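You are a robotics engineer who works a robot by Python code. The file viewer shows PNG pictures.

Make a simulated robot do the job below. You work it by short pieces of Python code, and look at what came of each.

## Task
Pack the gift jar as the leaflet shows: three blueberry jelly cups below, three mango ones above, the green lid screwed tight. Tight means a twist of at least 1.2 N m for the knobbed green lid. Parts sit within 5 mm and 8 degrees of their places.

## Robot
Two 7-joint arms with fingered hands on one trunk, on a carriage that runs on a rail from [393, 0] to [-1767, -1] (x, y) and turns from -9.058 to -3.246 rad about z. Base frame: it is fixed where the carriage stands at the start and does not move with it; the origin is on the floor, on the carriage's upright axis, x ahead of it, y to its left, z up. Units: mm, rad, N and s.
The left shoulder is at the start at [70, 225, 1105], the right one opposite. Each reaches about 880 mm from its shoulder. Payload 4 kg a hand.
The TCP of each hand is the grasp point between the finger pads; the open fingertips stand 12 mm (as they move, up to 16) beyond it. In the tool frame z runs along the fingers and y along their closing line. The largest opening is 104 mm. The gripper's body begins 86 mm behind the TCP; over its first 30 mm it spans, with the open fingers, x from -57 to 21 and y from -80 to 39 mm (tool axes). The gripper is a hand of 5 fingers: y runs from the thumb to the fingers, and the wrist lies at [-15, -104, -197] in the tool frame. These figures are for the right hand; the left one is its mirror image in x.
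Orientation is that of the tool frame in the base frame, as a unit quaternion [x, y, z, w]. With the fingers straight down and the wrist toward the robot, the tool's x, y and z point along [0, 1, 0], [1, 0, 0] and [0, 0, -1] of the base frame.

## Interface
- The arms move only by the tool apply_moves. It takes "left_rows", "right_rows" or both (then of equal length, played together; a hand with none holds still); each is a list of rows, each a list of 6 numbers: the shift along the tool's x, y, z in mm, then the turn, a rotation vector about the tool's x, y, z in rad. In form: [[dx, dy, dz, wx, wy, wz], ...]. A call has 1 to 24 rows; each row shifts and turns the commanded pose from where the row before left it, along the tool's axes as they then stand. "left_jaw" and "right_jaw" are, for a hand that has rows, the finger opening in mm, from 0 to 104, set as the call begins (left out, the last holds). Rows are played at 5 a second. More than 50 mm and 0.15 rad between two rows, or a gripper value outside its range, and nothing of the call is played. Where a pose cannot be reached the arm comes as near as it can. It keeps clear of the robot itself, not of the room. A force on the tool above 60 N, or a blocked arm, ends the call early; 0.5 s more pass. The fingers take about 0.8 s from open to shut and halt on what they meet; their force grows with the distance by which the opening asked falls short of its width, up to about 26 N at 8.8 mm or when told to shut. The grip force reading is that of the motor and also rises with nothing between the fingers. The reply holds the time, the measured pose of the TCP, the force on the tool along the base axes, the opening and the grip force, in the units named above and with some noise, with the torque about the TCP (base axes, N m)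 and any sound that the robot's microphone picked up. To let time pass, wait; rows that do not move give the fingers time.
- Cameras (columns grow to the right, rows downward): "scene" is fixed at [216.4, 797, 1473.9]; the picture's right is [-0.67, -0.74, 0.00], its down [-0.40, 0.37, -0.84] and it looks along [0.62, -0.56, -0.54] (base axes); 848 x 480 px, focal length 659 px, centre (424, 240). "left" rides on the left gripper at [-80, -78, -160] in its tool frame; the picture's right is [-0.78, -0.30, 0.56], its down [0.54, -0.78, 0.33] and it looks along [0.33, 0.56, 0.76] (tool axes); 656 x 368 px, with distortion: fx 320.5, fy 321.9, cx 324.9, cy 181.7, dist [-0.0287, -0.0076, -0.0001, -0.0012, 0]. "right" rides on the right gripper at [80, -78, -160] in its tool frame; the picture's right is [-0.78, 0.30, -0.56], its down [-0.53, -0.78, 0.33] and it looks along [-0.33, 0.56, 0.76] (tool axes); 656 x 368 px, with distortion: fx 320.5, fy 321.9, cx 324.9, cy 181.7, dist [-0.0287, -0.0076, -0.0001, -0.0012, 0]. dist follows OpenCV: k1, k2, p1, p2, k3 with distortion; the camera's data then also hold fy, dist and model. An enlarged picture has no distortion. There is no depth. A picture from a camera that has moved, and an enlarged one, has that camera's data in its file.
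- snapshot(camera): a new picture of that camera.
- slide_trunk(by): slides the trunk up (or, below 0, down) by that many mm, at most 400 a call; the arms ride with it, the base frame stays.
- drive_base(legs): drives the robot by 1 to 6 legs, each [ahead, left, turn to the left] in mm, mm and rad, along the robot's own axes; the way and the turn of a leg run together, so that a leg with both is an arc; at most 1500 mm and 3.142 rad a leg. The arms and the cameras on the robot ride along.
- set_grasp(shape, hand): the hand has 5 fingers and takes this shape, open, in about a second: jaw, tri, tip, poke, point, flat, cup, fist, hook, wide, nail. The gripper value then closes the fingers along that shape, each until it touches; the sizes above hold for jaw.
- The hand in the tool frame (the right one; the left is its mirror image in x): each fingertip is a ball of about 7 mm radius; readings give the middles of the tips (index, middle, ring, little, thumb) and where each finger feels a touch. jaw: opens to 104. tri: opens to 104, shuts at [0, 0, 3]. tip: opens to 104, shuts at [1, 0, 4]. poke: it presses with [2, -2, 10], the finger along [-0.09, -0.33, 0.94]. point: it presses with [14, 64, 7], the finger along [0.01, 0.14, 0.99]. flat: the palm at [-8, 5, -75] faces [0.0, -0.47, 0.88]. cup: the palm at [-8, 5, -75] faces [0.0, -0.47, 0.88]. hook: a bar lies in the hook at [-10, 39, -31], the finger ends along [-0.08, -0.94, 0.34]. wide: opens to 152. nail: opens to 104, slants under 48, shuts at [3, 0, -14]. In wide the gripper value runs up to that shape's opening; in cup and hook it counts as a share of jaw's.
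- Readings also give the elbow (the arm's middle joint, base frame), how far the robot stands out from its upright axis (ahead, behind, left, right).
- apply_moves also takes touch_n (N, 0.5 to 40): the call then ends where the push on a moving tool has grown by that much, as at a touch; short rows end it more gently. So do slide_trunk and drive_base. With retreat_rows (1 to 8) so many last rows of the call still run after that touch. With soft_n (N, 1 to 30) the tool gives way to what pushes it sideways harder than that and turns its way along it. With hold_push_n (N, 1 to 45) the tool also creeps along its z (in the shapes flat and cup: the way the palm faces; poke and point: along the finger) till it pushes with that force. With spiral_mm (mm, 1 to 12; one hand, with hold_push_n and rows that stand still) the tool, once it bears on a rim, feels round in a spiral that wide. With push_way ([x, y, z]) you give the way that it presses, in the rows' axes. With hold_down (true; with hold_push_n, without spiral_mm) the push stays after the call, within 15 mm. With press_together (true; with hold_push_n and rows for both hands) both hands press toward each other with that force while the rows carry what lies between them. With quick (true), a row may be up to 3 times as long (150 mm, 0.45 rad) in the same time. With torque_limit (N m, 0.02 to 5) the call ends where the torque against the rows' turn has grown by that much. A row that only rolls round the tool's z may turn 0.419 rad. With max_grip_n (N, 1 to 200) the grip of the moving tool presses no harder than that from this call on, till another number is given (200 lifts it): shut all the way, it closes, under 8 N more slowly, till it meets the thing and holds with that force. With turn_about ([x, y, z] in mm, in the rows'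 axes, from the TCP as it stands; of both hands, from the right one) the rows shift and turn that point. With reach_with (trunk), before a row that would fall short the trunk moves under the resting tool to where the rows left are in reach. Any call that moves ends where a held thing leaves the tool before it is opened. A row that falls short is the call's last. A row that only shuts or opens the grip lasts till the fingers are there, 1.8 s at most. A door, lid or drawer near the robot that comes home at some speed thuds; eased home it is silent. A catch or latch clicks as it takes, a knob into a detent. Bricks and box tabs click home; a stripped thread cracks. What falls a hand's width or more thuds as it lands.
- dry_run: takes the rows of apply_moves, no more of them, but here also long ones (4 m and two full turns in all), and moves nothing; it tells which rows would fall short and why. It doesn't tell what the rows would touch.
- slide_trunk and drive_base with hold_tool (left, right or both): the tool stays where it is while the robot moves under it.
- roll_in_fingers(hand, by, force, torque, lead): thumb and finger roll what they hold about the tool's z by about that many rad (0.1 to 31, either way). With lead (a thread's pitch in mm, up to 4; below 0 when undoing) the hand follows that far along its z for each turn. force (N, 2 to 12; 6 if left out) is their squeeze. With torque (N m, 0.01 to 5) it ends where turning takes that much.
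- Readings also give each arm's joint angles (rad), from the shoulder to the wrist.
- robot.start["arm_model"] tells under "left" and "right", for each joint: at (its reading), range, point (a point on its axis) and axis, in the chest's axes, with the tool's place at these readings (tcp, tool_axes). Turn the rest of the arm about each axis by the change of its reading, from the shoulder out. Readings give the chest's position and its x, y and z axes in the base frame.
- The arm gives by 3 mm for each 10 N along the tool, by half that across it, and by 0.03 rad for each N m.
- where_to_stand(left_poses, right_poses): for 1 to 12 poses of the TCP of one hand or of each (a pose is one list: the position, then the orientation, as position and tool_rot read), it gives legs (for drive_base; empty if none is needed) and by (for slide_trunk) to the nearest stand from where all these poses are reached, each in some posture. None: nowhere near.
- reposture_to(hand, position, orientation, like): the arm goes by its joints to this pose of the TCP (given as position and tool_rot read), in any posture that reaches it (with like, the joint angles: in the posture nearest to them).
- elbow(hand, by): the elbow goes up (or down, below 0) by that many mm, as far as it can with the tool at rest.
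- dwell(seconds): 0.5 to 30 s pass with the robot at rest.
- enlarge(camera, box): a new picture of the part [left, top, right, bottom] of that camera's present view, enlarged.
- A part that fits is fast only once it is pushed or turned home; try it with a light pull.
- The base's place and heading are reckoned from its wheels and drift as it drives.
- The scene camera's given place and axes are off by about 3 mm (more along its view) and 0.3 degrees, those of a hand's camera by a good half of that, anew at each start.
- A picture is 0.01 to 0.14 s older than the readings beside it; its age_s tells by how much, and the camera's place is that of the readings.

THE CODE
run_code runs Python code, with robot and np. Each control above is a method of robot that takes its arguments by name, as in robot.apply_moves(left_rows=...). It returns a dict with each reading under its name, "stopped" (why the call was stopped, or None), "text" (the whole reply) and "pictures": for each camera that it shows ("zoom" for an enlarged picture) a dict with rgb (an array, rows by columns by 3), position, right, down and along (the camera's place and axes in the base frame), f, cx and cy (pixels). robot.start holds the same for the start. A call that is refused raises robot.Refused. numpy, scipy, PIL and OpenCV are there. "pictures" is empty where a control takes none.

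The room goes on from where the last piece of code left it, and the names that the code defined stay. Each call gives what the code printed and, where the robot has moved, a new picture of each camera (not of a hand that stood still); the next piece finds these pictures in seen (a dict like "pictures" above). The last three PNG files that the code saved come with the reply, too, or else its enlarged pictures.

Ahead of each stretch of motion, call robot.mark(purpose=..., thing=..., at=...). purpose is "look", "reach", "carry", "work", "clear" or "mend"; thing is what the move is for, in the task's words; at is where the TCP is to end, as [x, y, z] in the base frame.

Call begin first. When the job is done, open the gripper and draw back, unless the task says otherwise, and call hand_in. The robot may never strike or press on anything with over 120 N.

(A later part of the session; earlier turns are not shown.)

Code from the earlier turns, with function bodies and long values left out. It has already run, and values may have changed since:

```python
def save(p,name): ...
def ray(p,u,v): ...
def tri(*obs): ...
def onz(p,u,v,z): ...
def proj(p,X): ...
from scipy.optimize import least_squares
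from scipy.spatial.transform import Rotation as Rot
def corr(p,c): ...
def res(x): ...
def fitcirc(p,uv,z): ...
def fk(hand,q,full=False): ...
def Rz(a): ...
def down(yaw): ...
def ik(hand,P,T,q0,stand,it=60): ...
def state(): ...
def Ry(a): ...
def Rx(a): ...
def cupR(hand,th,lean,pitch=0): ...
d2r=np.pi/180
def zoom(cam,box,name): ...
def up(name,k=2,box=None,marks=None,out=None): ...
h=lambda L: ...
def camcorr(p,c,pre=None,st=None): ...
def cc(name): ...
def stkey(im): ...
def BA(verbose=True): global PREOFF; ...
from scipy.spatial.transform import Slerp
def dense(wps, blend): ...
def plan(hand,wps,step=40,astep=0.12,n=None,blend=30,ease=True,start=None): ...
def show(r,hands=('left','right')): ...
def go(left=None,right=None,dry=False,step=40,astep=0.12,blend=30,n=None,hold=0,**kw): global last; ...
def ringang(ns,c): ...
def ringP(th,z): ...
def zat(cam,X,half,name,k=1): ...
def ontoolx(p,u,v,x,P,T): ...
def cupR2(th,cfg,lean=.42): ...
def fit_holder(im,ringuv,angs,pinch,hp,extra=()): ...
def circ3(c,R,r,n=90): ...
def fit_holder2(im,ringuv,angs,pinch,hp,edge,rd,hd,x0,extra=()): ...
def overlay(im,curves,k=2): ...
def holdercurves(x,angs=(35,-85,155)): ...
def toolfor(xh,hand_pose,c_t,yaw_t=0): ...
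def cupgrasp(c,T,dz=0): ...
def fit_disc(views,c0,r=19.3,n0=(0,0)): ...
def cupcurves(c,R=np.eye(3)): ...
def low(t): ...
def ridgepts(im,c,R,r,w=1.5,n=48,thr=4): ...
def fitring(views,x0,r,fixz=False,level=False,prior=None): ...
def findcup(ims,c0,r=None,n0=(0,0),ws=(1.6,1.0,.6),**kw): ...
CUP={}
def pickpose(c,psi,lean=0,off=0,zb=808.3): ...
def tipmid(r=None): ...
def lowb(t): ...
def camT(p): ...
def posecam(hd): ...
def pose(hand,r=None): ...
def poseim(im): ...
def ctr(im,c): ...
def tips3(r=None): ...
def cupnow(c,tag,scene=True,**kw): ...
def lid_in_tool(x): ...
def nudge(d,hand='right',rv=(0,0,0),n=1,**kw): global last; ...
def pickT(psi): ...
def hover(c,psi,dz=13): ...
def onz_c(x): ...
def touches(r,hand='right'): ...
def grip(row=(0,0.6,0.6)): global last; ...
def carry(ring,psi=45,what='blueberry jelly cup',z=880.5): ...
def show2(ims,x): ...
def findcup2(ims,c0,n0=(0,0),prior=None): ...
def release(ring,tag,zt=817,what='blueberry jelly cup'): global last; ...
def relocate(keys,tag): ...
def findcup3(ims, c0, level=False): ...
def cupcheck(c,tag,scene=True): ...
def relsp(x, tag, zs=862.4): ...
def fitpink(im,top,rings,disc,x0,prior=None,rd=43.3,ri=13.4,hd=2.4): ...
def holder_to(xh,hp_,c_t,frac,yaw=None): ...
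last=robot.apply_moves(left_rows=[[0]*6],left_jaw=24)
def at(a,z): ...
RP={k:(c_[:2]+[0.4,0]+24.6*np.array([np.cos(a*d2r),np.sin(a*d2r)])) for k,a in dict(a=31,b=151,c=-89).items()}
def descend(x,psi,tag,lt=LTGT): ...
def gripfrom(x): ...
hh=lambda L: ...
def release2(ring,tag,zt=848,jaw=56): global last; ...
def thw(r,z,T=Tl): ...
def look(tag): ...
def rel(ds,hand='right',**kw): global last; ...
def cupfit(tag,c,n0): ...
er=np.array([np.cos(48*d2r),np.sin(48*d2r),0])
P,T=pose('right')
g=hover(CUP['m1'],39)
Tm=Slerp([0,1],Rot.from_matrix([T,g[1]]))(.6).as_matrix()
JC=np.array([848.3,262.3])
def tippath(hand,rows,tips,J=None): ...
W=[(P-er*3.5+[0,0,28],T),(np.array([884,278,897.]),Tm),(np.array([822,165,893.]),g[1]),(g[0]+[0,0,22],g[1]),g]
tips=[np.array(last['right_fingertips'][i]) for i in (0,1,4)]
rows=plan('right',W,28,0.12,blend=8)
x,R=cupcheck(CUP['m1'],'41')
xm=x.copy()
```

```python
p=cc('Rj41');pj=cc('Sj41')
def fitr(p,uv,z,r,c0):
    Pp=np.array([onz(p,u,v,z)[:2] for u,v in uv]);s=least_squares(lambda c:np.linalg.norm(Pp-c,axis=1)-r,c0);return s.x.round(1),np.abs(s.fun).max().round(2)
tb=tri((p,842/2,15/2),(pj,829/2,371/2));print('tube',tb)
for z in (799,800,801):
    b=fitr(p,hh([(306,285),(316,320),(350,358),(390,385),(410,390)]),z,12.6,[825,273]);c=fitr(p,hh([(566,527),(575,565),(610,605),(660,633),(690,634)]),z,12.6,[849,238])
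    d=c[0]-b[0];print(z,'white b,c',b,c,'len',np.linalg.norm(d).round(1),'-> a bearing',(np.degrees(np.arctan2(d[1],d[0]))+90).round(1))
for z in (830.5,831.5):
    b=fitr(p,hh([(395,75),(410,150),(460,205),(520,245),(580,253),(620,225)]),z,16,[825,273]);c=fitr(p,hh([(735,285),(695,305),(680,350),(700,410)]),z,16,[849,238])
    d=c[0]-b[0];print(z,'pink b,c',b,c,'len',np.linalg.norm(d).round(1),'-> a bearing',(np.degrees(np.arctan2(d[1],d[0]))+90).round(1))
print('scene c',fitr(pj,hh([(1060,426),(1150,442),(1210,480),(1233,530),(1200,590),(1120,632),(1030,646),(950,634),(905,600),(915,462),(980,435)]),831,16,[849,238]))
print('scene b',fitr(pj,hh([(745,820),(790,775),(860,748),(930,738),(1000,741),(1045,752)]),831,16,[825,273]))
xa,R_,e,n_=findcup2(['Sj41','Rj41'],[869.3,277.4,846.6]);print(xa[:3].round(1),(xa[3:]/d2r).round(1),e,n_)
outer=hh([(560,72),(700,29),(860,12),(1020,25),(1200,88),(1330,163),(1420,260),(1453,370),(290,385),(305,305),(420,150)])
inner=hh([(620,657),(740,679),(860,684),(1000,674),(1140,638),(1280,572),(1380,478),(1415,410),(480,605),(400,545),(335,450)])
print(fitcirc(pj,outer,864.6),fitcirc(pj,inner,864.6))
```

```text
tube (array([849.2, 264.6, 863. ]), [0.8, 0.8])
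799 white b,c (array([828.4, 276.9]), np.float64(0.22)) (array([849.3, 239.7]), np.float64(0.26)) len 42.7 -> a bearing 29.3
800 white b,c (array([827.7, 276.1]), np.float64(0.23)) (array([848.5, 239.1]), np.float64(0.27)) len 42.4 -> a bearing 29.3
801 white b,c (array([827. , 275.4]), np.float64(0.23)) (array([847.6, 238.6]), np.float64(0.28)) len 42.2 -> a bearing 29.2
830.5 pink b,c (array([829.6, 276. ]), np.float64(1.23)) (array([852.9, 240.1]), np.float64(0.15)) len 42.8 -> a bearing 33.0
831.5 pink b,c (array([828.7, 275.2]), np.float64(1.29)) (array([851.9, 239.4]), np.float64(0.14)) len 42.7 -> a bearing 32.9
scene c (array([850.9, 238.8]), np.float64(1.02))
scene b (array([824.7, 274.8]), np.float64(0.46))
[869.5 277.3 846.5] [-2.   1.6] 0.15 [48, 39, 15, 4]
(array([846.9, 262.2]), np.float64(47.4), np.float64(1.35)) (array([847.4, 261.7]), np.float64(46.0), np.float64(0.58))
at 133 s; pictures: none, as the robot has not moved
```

```python
JC=np.array([847.3,262.2])
def descend2(x,psi,tag,lt=(-0.1,0.2,0.9),**kw):
    T=pickT(psi);c=np.array([*onz_c(x),811.7]);tg=c-T@np.array(lt)
    robot.mark(purpose='reach',thing='mango jelly cup',at=tg.round(1).tolist())
    go(right=[(tg+[0,0,7],T),(tg,T)],n=4,blend=3,**kw);return cupcheck(c,tag)
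x,R=descend2(xm,39,'42',right_jaw=43)
```

```text
t 134.6 stopped None
right pos [792.4, 117.6, 811.9] F [-0.5, 0.1, -0.4] M [-0.04, 0.01, 0.0] gap 42.7 grip 0.1 q [1.461, 0.473, -1.777, 2.044, -2.433, 1.171, -1.803] tips [8.3, 28.1, 3.8] [-0.4, -28.8, 2.7]
  > right joints allow a turn about the tool's z of: [5.411, -0.698]
right miss [-1.1 -0.8 -0.9] [-0.005  0.001 -0.005]
cup [793.1 119.6 811.1] tilt [-0.1  4.4] 0.25 [36, 47, 35, 39] tips z [808.3 808.1 808.5] lid in tool [0.2 0.8 0.5]
at 135 s; pictures: scene, right, Rc42.png, Sc42.png
```

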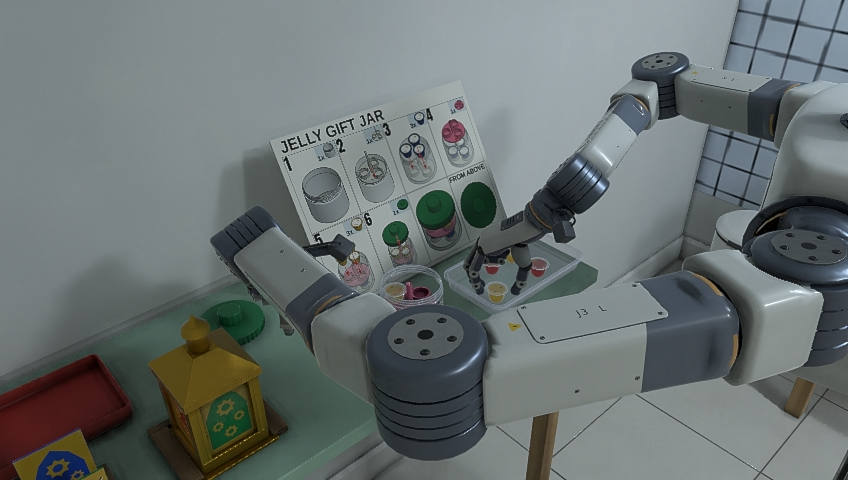

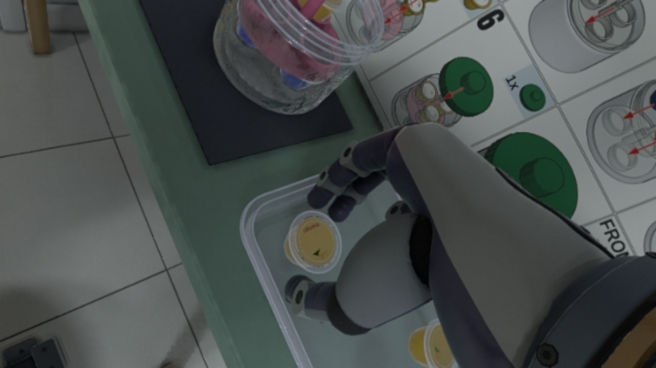

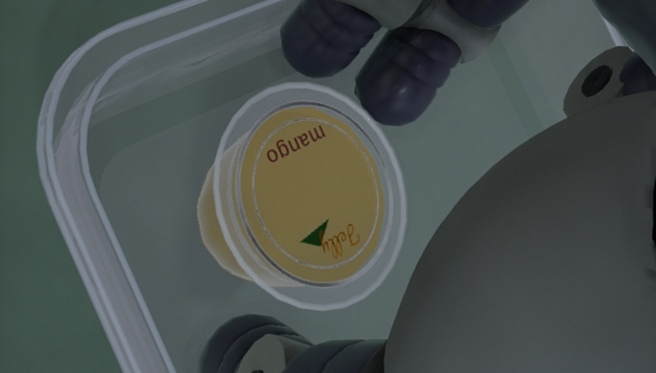

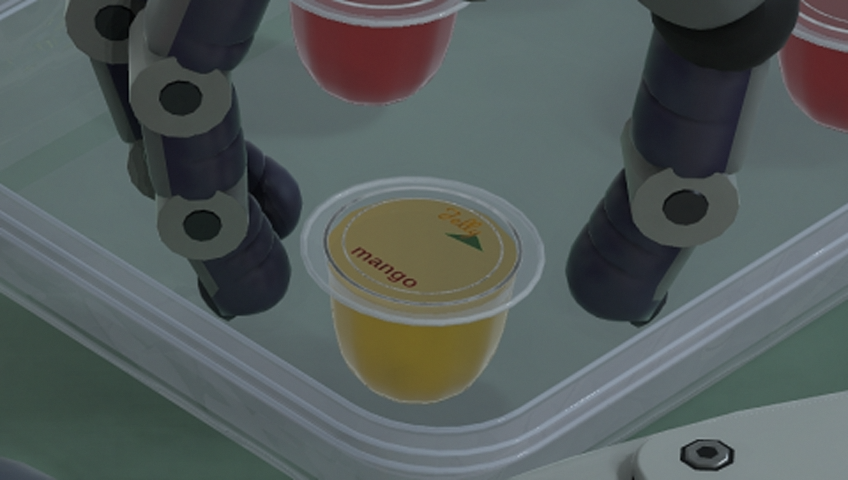

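```python
nt=grip((0,0.0,0.0));print(nt)
x,R=cupcheck([793.3,119.4,811.6],'43'); P,T=pose('right'); LH=T.T@(x[:3]-P); print(LH)
```

```text
t 135.8 stopped None
right pos [792.5, 117.6, 812.2] F [-0.5, -0.6, 0.2] M [0.01, 0.02, 0.03] gap 34.9 grip 3.5 q [1.461, 0.473, -1.777, 2.044, -2.433, 1.171, -1.803] tips [8.6, 24.0, 4.0] [0.0, -23.4, 3.5]
  > left_mean force: [0.01, -0.04, 0.07]
  > right_mean force: [0.12, 0.02, 0.27]
  > right_touch: [[7.5, 18.6, 4.2], [-5.0, 18.3, 2.8], -, -, [1.8, -18.0, 4.1]]
  > right joints allow a turn about the tool's z of: [5.411, -0.698]
3
cup [792.6 120.2 813. ] tilt [0.2 0.8] 0.34 [28, 28, 48, 34] tips z [808.4 809.7 808.1] lid in tool [ 0.9  0.8 -0.9]
[ 0.9187  0.7627 -0.946 ]
at 136 s; pictures: scene, right, Rc43.png, Sc43.png
```

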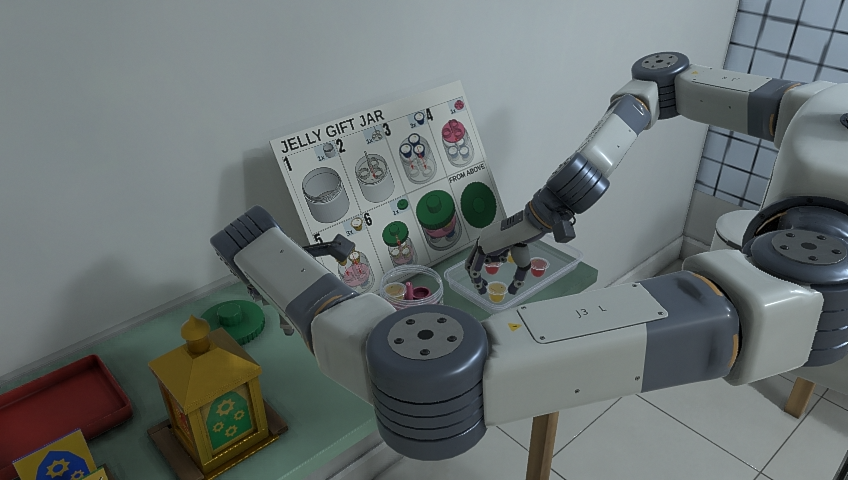

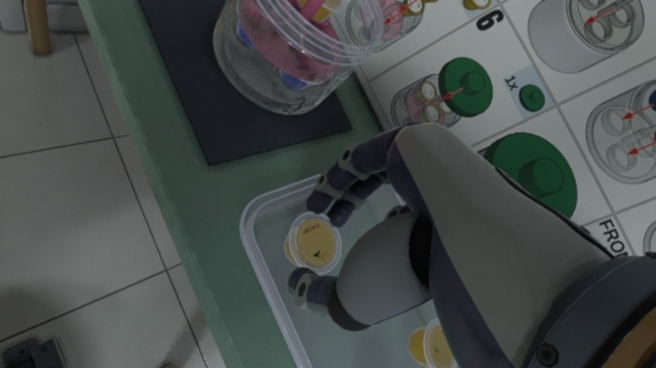

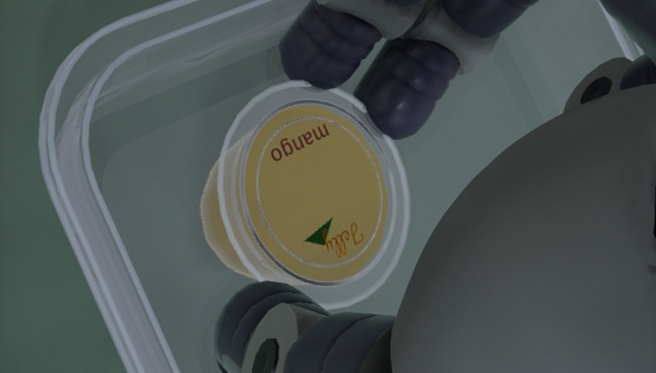

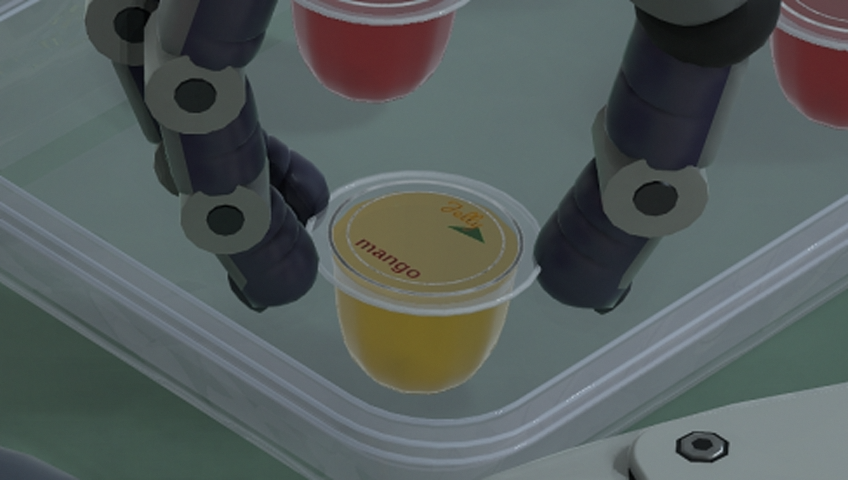

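```python
RP['b']=np.array([825.5,274.0]);RP['c']=np.array([850.3,238.2])
carry(RP['b']+[0.3,1.0],psi=48,what='mango jelly cup',z=880)
P,T=pose('right');x,R=cupcheck(P+T@LH,'44')
zat('right',[*JC,850],130,'Rj44',2);zat('scene',[*JC,858],45,'Sj44',2)
```

```text
t 138.2 stopped None
right pos [826.3, 272.9, 881.0] F [-0.3, -0.1, -0.2] M [-0.02, 0.03, 0.01] gap 33.5 grip 3.7 q [1.574, 0.086, -1.669, 1.543, -2.124, 1.058, -2.133] tips [8.6, 24.0, 4.0] [0.0, -23.4, 3.5]
  > right_touch: [[7.9, 19.0, 4.4], [-5.8, 18.0, 3.6], -, -, [0.9, -17.6, 2.7]]
  > right joints allow a turn about the tool's z of: [1.396, -0.524]
right miss [ 1.2 -0.9  2.5] [ 0.002 -0.005  0.009]
cup [827.6 273.1 879.1] tilt [-0.3  0.5] 0.2 [48, 45, 48, 32] tips z [878.1 877.3 877.4] lid in tool [-0.3  0.3  2.4]
at 138 s; pictures: scene, right, Sc44.png, Rj44.png, Sj44.png
```

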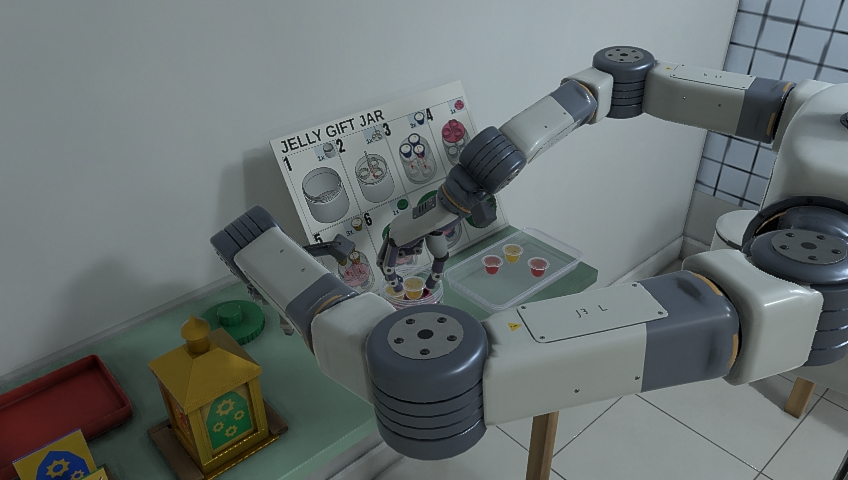

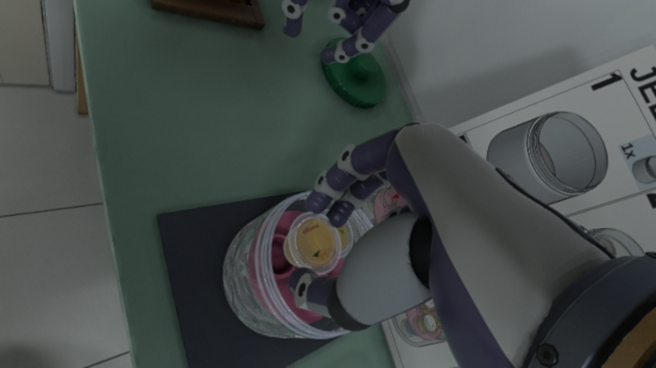

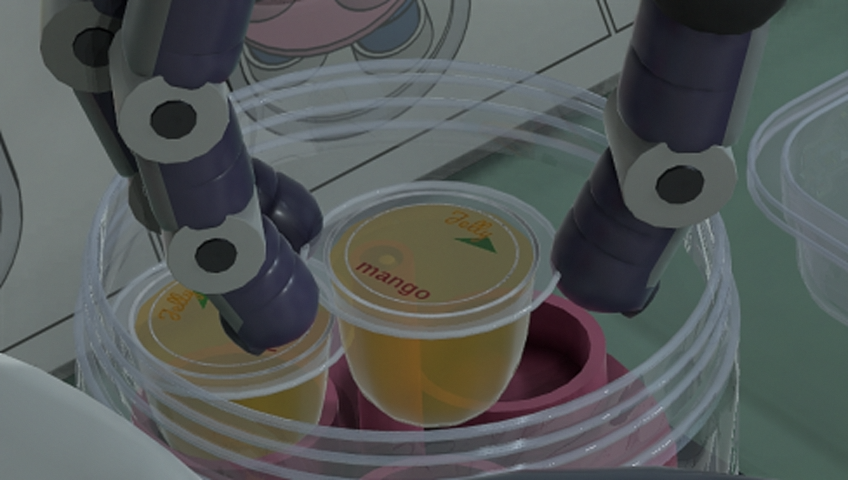

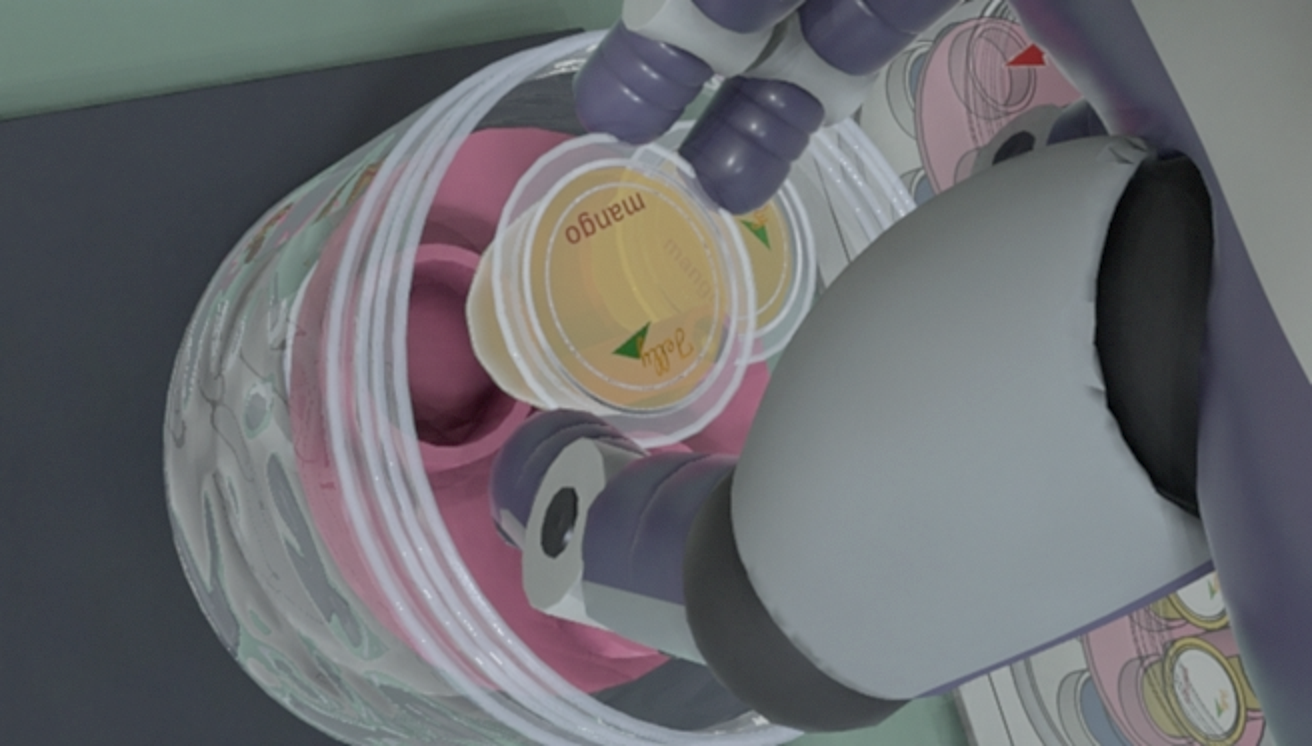

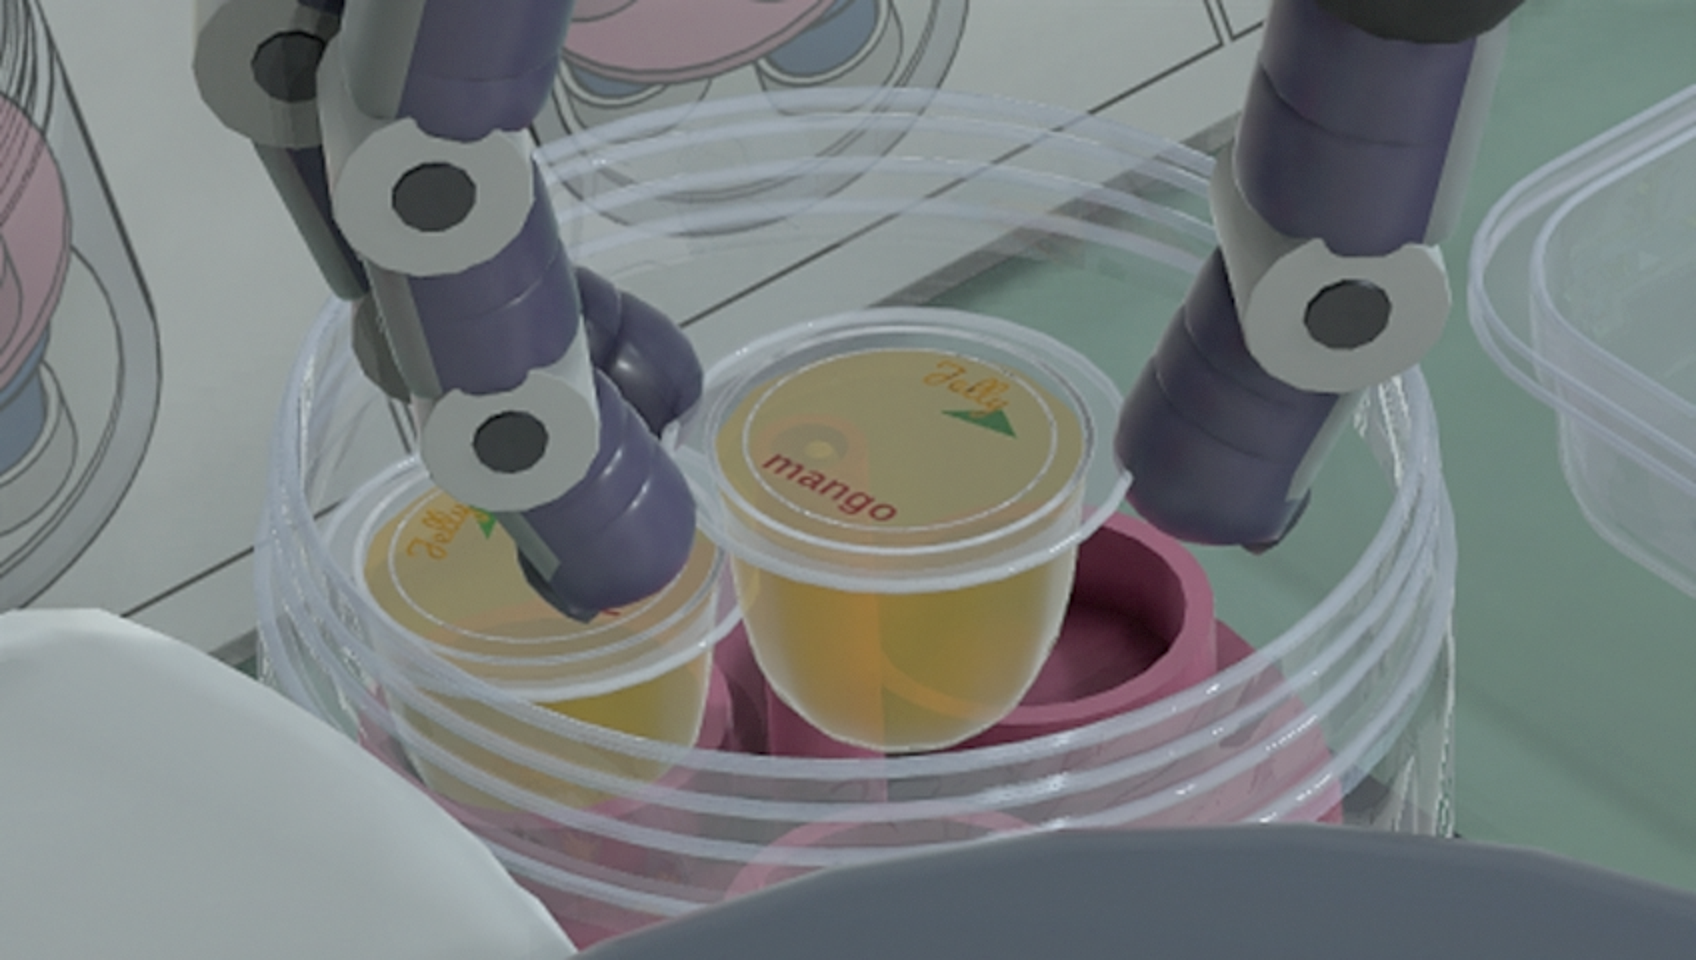

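```python
p=cc('Rj44');pj=cc('Sj44')
inner=hh([(612,52),(560,58),(510,88),(460,140),(428,210),(408,290),(406,370),(420,460),(455,545),(510,630),(570,688),(640,728)])
for z in (863.6,864.6,865.6): print('rim R',z,fitr(p,inner,z,46.1,JC),fitcirc(p,inner,z))
inn=hh([(620,735),(740,752),(860,758),(1000,745),(1120,710),(1260,645),(1360,552),(1395,490),(480,682),(390,622),(320,530)])
print('rim S',fitr(pj,inn,864.6,46.1,JC))
print('b R',fitr(p,hh([(420,246),(450,244),(478,252),(425,472),(470,463),(505,440),(530,410)]),831,16,[825,273]))
print('b S',fitr(pj,hh([(728,892),(775,847),(845,820),(915,811),(985,814),(1025,824)]),831,16,[825,273]))
print('tube S',onz(pj,812/2,445/2,861.3))
x2,R2,e,n_=findcup2(['Rj44','Sj44'],x[:3]);print(x2[:3].round(1),(x2[3:]/d2r).round(1),e,n_)
for z in(878,879,880,881): print(z,'R',onz(p,*proj(p,x2[:3])[0],z).round(1),'S',onz(pj,*proj(pj,x2[:3])[0],z).round(1))
```

```text
rim R 863.6 (array([847.5, 260.6]), np.float64(1.14)) (array([847.3, 260.7]), np.float64(45.9), np.float64(1.02))
rim R 864.6 (array([847.1, 260.5]), np.float64(1.29)) (array([846.5, 260.7]), np.float64(45.6), np.float64(1.01))
rim R 865.6 (array([846.6, 260.4]), np.float64(1.43)) (array([845.7, 260.7]), np.float64(45.4), np.float64(1.01))
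rim S (array([847.8, 261.2]), np.float64(0.43))
b R (array([825.9, 273.4]), np.float64(0.72))
b S (array([824.8, 274.4]), np.float64(0.43))
tube S [849.8473 263.52   861.3   ]
[827.5 273.1 879.3] [0.5 0.5] 0.19 [48, 44, 48, 40]
878 R [828.5 273.1 878. ] S [828.8 272.  878. ]
879 R [827.7 273.1 879. ] S [827.8 272.9 879. ]
880 R [827. 273. 880.] S [826.7 273.7 880. ]
881 R [826.3 273.  881. ] S [825.7 274.6 881. ]
at 138 s; pictures: none, as the robot has not moved
```

```python
nudge([-1.8,0.7,-3.0])
x,R=cupcheck([825.7,273.8,876.3],'45')
```

```text
t 138.8 stopped None
right pos [824.4, 273.2, 877.9] F [0.0, -0.1, -0.5] M [0.01, -0.02, -0.01] gap 33.5 grip 2.9 q [1.569, 0.084, -1.674, 1.546, -2.135, 1.056, -2.122] tips [8.6, 24.0, 4.0] [0.0, -23.4, 3.5]
  > right_touch: [[7.2, 19.0, 4.2], [-5.1, 18.3, 4.4], -, -, [1.0, -18.1, 3.3]]
  > right joints allow a turn about the tool's z of: [1.396, -0.524]
moved [-3.1  2.4 -4.2]
cup [823.  275.4 877.7] tilt [-0.6  1. ] 0.4 [48, 44, 47, 25] tips z [873.9 873.1 873.2] lid in tool [ 0.9 -0.6 -0.4]
at 139 s; pictures: scene, right, Rc45.png, Sc45.png
```

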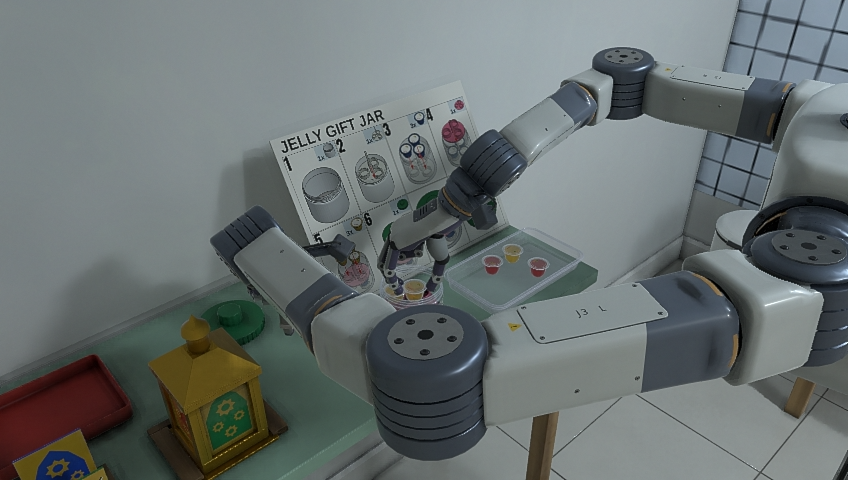

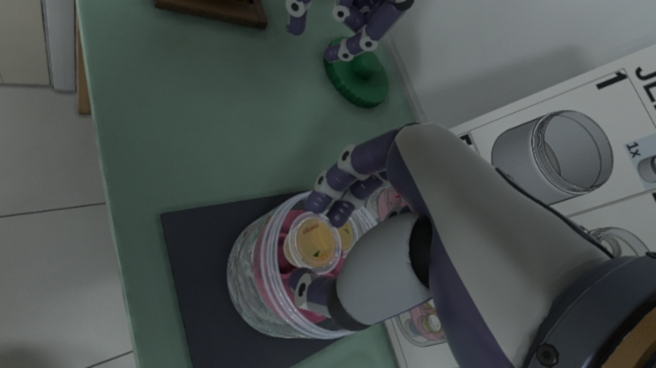

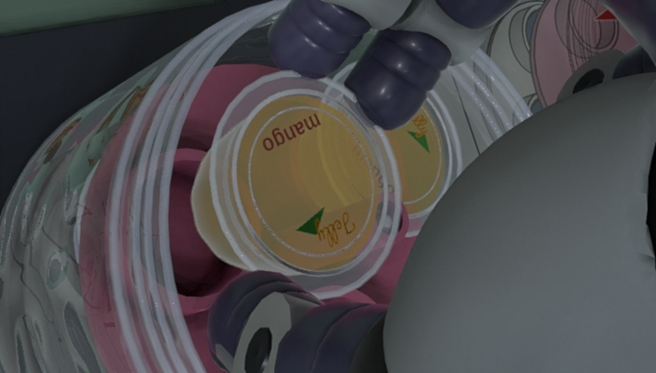

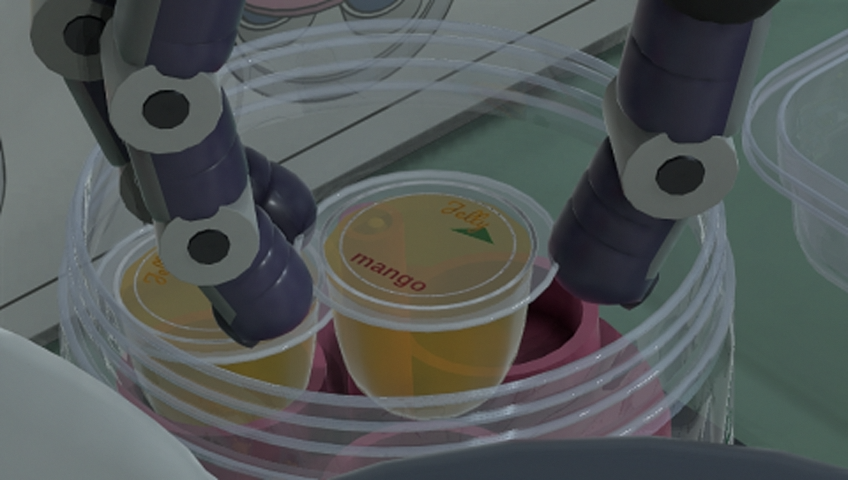

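```python
def relfit(pairs,xc,Jref=(847.4,261.0)):
    obs=[]
    for im,uv in pairs:
        p=dict(cc(im));c,e=fitr(p,uv,864.6,46.1,JC)
        x1,R1,e1,n1=findcup2([im],xc);u,v=proj(p,x1[:3])[0]
        p['position']=p['position']+np.r_[np.array(Jref)-c,0];obs.append((p,u,v));print(im,'rim',c,e,'fit',e1,n1)
    X,r_=tri(*obs);print('cup',X,r_,'r from axis',np.linalg.norm(X[:2]-Jref).round(1));return X
zat('right',[*JC,858],110,'Rj45',2);zat('scene',[*JC,862],45,'Sj45',2)
```

```text
at 139 s; pictures: Rj45.png, Sj45.png
```

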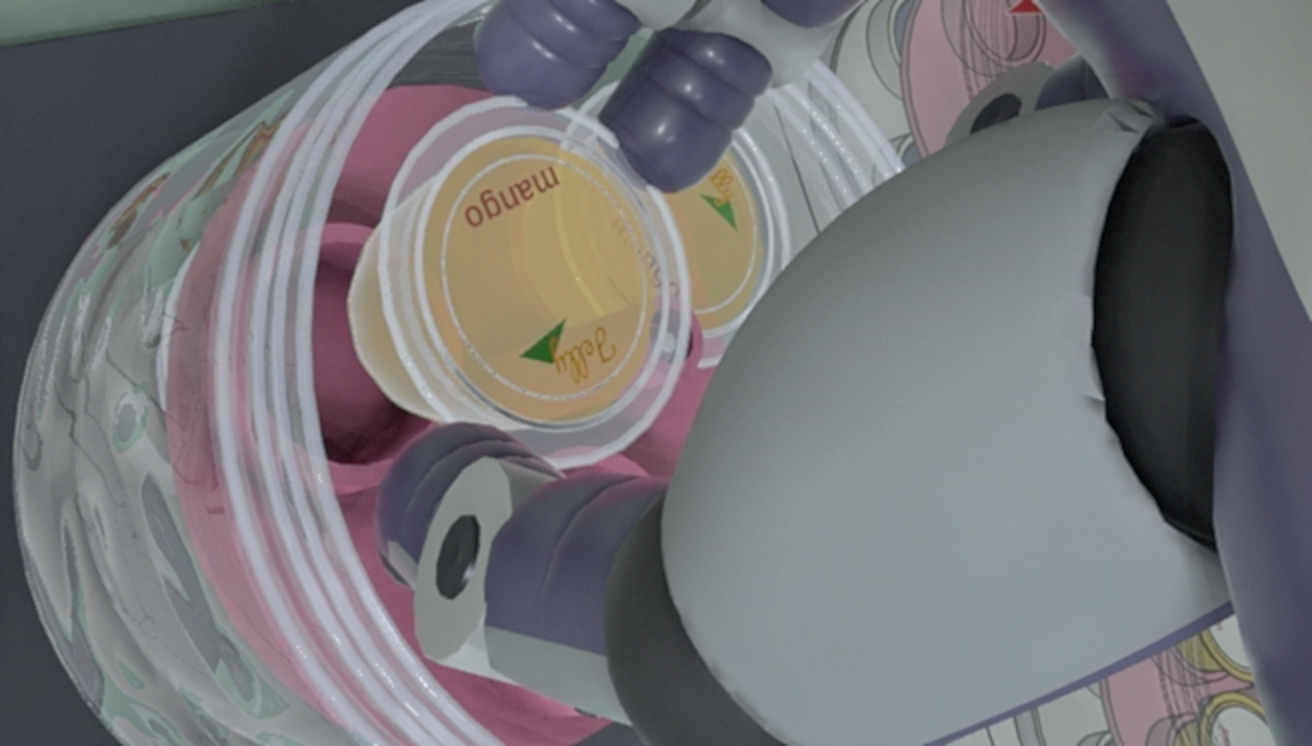

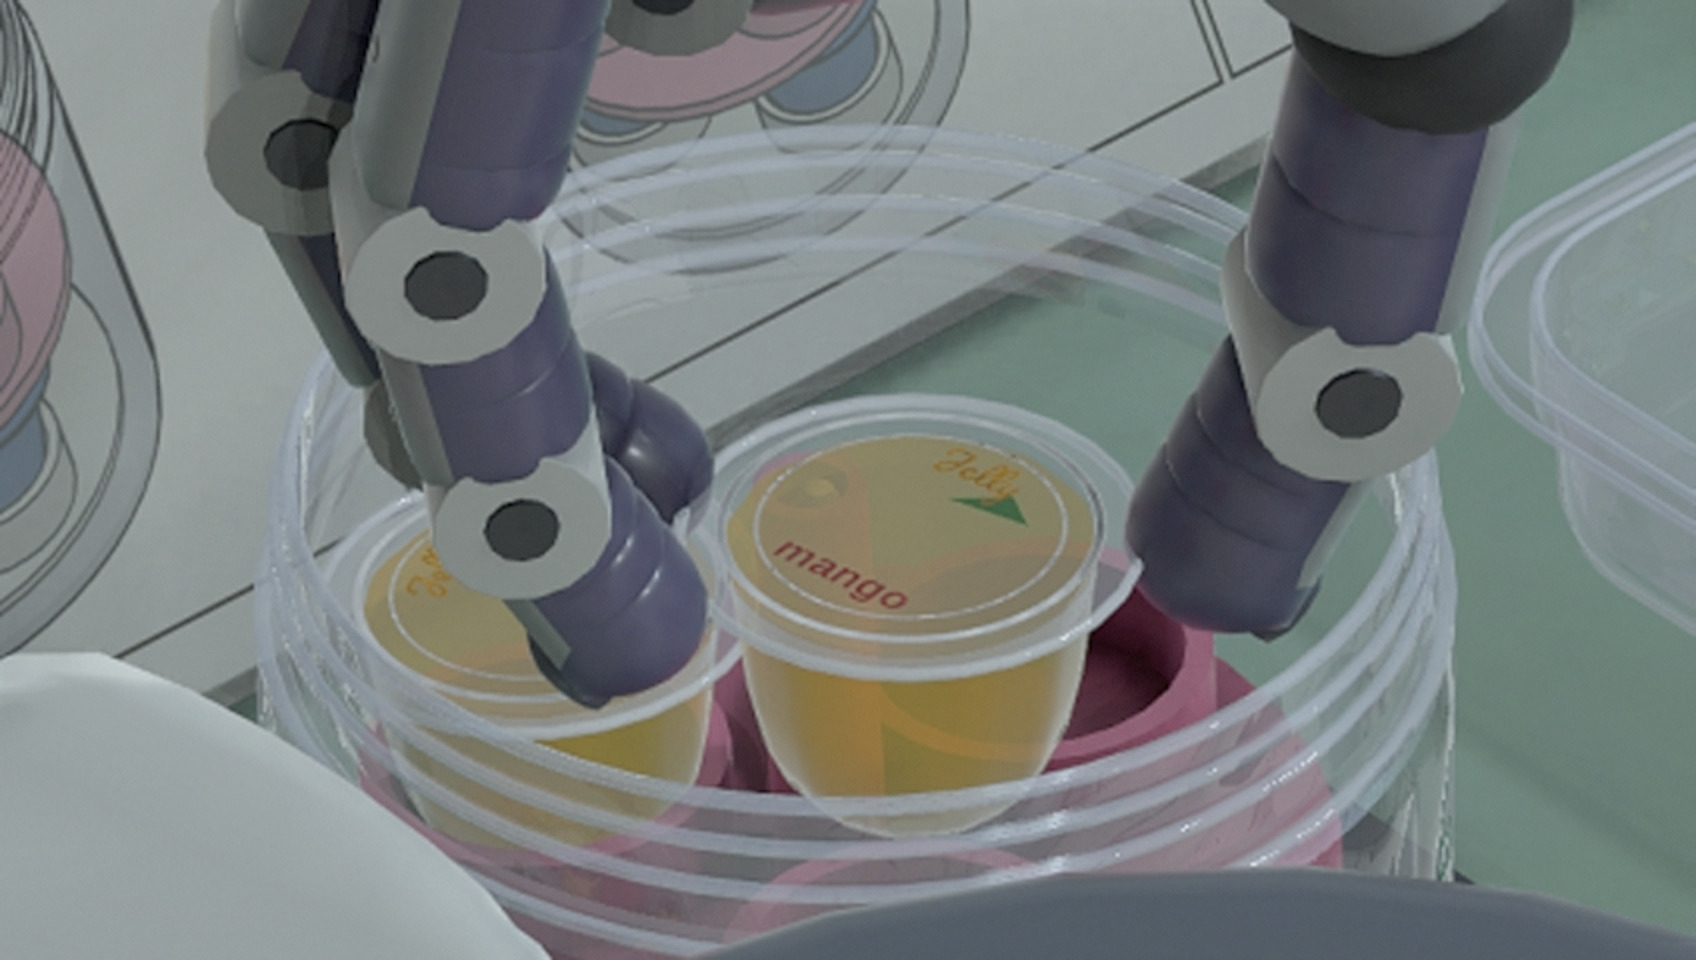

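```python
zat('left',[835,268,835],100,'Lj45',2)
X=relfit([('Rj45',hh([(490,8),(440,30),(390,85),(350,150),(325,230),(315,330),(322,440),(350,530),(400,635),(460,705)])),('Sj45',hh([(620,772),(740,791),(860,797),(1000,784),(1120,750),(1260,684),(1360,590),(1395,525),(480,720),(390,660),(320,570)]))],[823.5,275,877.5])
print(cc('Lj45')['position'],cc('Rj45')['position'])
p=cc('Rj45');pj=cc('Sj45')
for im in ('Rj45','Sj45'):
    x1,R1,e1,n1=findcup2([im],[823.5,275,877.5]);print(im,x1[:3].round(1),[onz(cc(im),*proj(cc(im),x1[:3])[0],z).round(1) for z in (876,877,878,879)])
```

```text
Rj45 rim [846.  262.3] 0.61 fit 0.21 [48, 43]
Sj45 rim [847.7 261.3] 0.37 fit 0.15 [48, 32]
cup [825.  273.9 876. ] [0.0, 0.0] r from axis 25.8
[ 792.9161  426.2767 1020.2096] [ 708.4878  267.4336 1035.8525]
Rj45 [823.7 275.3 875.8] [array([823.6, 275.2, 876. ]), array([822.9, 275.2, 877. ]), array([822.2, 275.2, 878. ]), array([821.4, 275.1, 879. ])]
Sj45 [821.9 277.1 879.4] [array([825.3, 274.2, 876. ]), array([824.3, 275.1, 877. ]), array([823.3, 276. , 878. ]), array([822.3, 276.9, 879. ])]
at 139 s; pictures: Lj45.png
```

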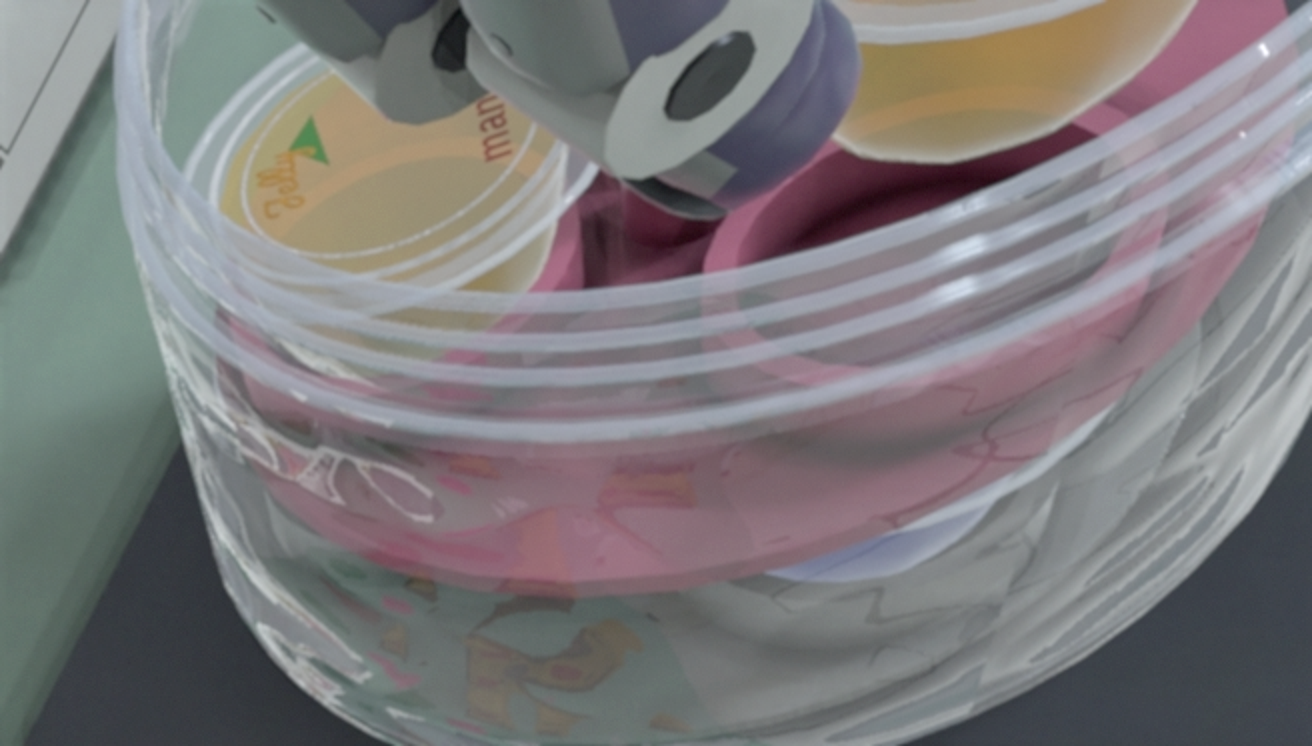

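```python
Jref=np.array([847.4,261.0])
def tied(im,uv):
    p=dict(cc(im));c,e=fitr(p,uv,864.6,46.1,JC);p['position']=p['position']+np.r_[Jref-c,0];print(im,'rim',c,e);return p
pR=tied('Rj45',hh([(490,8),(440,30),(390,85),(350,150),(325,230),(315,330),(322,440),(350,530),(400,635),(460,705)]))
pS=tied('Sj45',hh([(620,772),(740,791),(860,797),(1000,784),(1120,750),(1260,684),(1360,590),(1395,525),(480,720),(390,660),(320,570)]))
pL=tied('Lj45',hh([(152,70),(165,140),(200,195),(260,238),(350,270),(480,290),(620,286),(760,263),(900,222),(1050,160),(1200,80),(1290,22)]))
def body(c,r0,D,rho,r1):
    pts=[]
    for t in np.linspace(0,np.pi/2*.9,8): pts.append(circ3(c-[0,0,D-rho+rho*np.cos(t)],np.eye(3),r0+rho*np.sin(t),72))
    pts.append(circ3(c-[0,0,2],np.eye(3),r1,72));return np.vstack(pts)
from scipy.spatial import ConvexHull
sil=[(pS,hh([(748,690),(765,750),(800,800),(850,828),(910,839),(970,826),(1030,785),(1065,730),(1082,670)])),
     (pL,hh([(838,139),(880,158),(950,163),(1020,145),(1100,105),(1160,50),(1190,8)])),
     (pR,hh([(375,230),(355,270),(349,305),(358,350),(390,395),(420,417)]))]
cen=[(p_,proj(cc(im),findcup2([im],[823.5,275,877.5])[0][:3])[0]) for p_,im in((pR,'Rj45'),(pS,'Sj45'))]
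def f(v):
    c=v[:3];B=body(c,*v[3:]);o=[]
    for p_,uv in sil:
        H=ConvexHull(proj(p_,B)).equations;s=np.linalg.norm(c-p_['position'])/p_['f'];o+=list((uv@H[:,:2].T+H[:,2]).max(1)*s)
    for p_,q in cen: o+=list((proj(p_,c)[0]-q)*np.linalg.norm(c-p_['position'])/p_['f']*2)
    return o
s=least_squares(f,[825,274,876.5,4,26.3,8.5,14.8],diff_step=1e-5);print(s.x.round(1),np.abs(s.fun).max().round(2),'r',np.linalg.norm(s.x[:2]-Jref).round(1))
print('ring b in left',fitr(pL,hh([(703,290),(712,230),(760,185),(810,150),(730,350),(800,385),(900,385),(1020,355),(1120,300),(1165,215)]),831,16,[825,273]))
```

```text
Rj45 rim [846.  262.3] 0.61
Sj45 rim [847.7 261.3] 0.37
Lj45 rim [846.1 259.7] 0.78
[825.3 273.8 875.7   3.4  26.9   8.6  17.3] 0.66 r 25.5
ring b in left (array([826.7, 274.1]), np.float64(0.7))
at 139 s; pictures: none, as the robot has not moved
```

```python
xs=release2(RP['b'],'46',zt=848,jaw=48)
```

```text
t 140.2 stopped None
right pos [824.6, 273.1, 878.1] F [0.3, -0.5, 0.3] M [-0.01, 0.02, -0.01] gap 47.4 grip 0.0 q [1.569, 0.084, -1.674, 1.546, -2.135, 1.056, -2.122] tips [9.2, 30.6, 4.2] [0.5, -31.9, 2.9]
  > left_mean force: [0.12, -0.04, 0.13]
  > right_mean force: [-0.02, 0.17, 0.06]
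  > right joints allow a turn about the tool's z of: [1.396, -0.524]
seated [827.8 273.3 846. ] [-2.4 -0.8] 0.21 [29, 29, 41, 30]
at 140 s; pictures: scene, right, Rj46.png, Sj46.png
```

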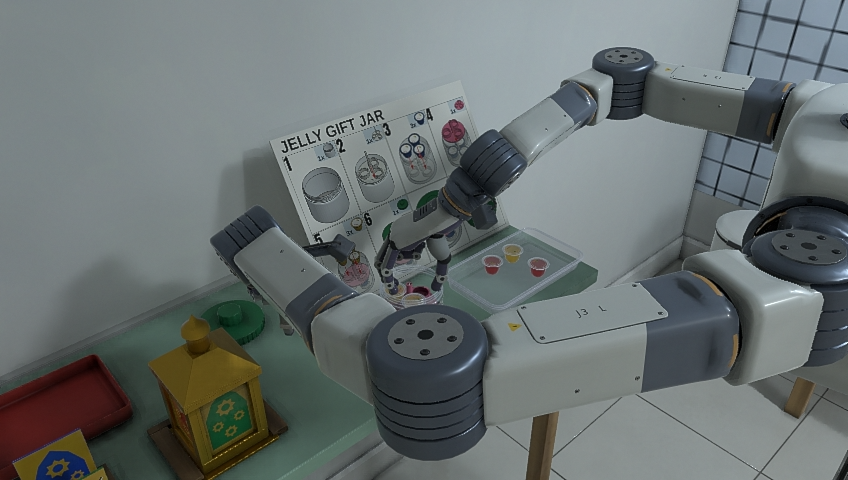

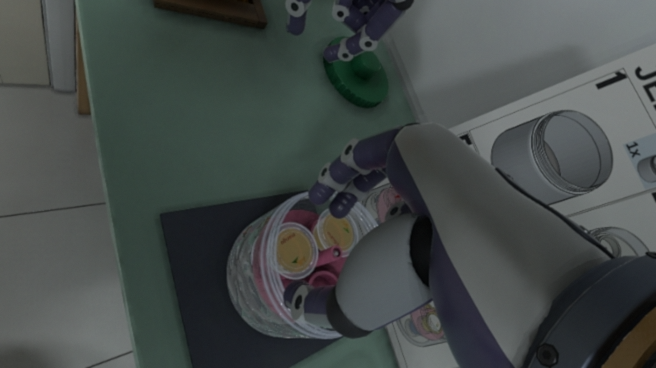

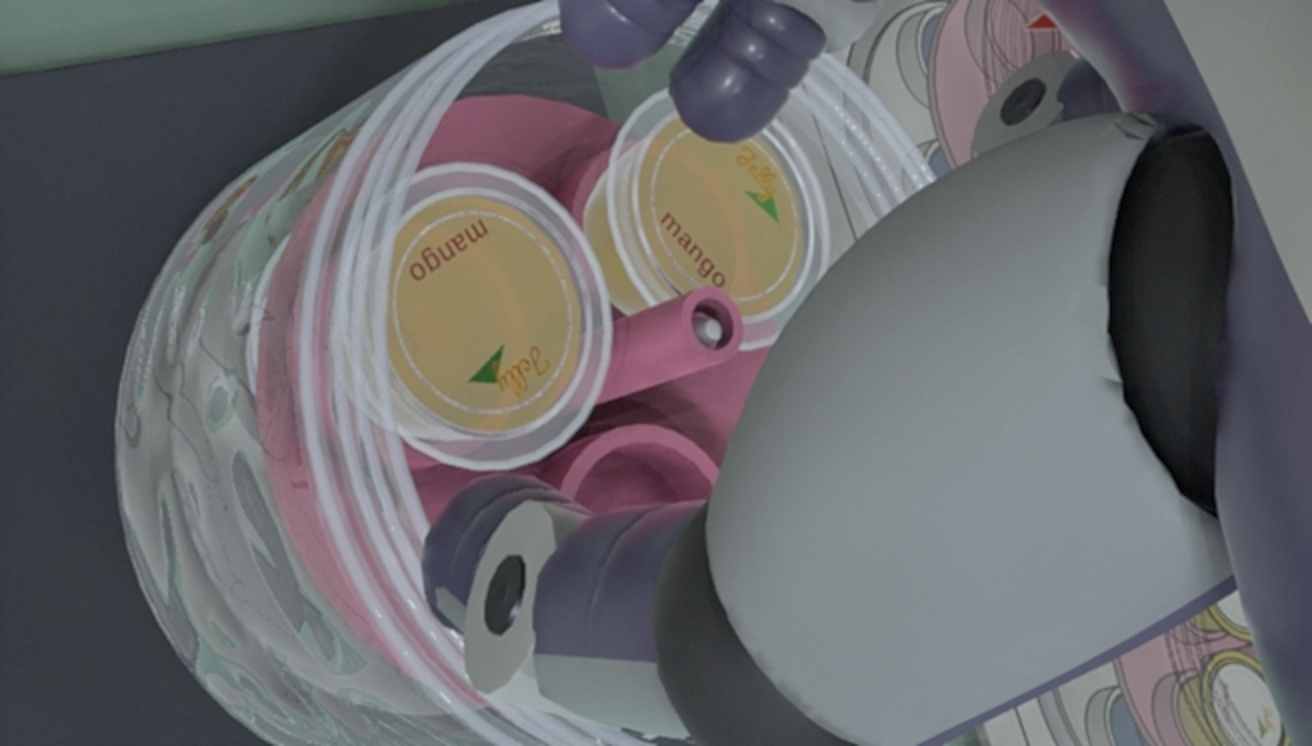

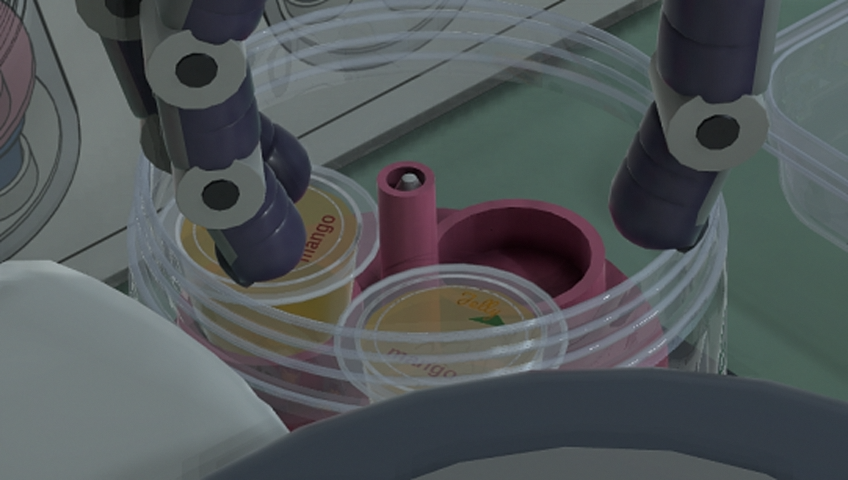

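```python
P,T=pose('right');g=hover(CUP['m2'],46)
robot.mark(purpose='reach',thing='mango jelly cup',at=g[0].round(1).tolist())
W=[(P+[0,0,16],T),(np.array([838,160,892.]),T),(g[0]+[0,0,22],g[1]),g]
go(right=W,right_jaw=43,step=34,blend=10)
x,R=cupcheck(CUP['m2'],'47');xm=x.copy()
```

```text
t 142.8 stopped None
right pos [852.2, 9.2, 826.8] F [0.1, 0.4, -0.5] M [0.0, -0.01, -0.01] gap 42.4 grip 0.1 q [1.491, 0.853, -1.754, 2.065, -2.243, 0.895, -2.26] tips [9.4, 28.1, 4.7] [-0.6, -30.8, 3.2]
  > right joints allow a turn about the tool's z of: [5.585, -0.349]
right miss [ 1.2 -2.6  0.6] [-0.002  0.    -0.007]
cup [855.3  11.3 810.8] tilt [ 0.4 -0.5] 0.32 [48, 48, 41, 26] tips z [822.1 823.  822.5] lid in tool [ 0.6  2.3 15.6]
at 143 s; pictures: scene, right, Rc47.png, Sc47.png
```

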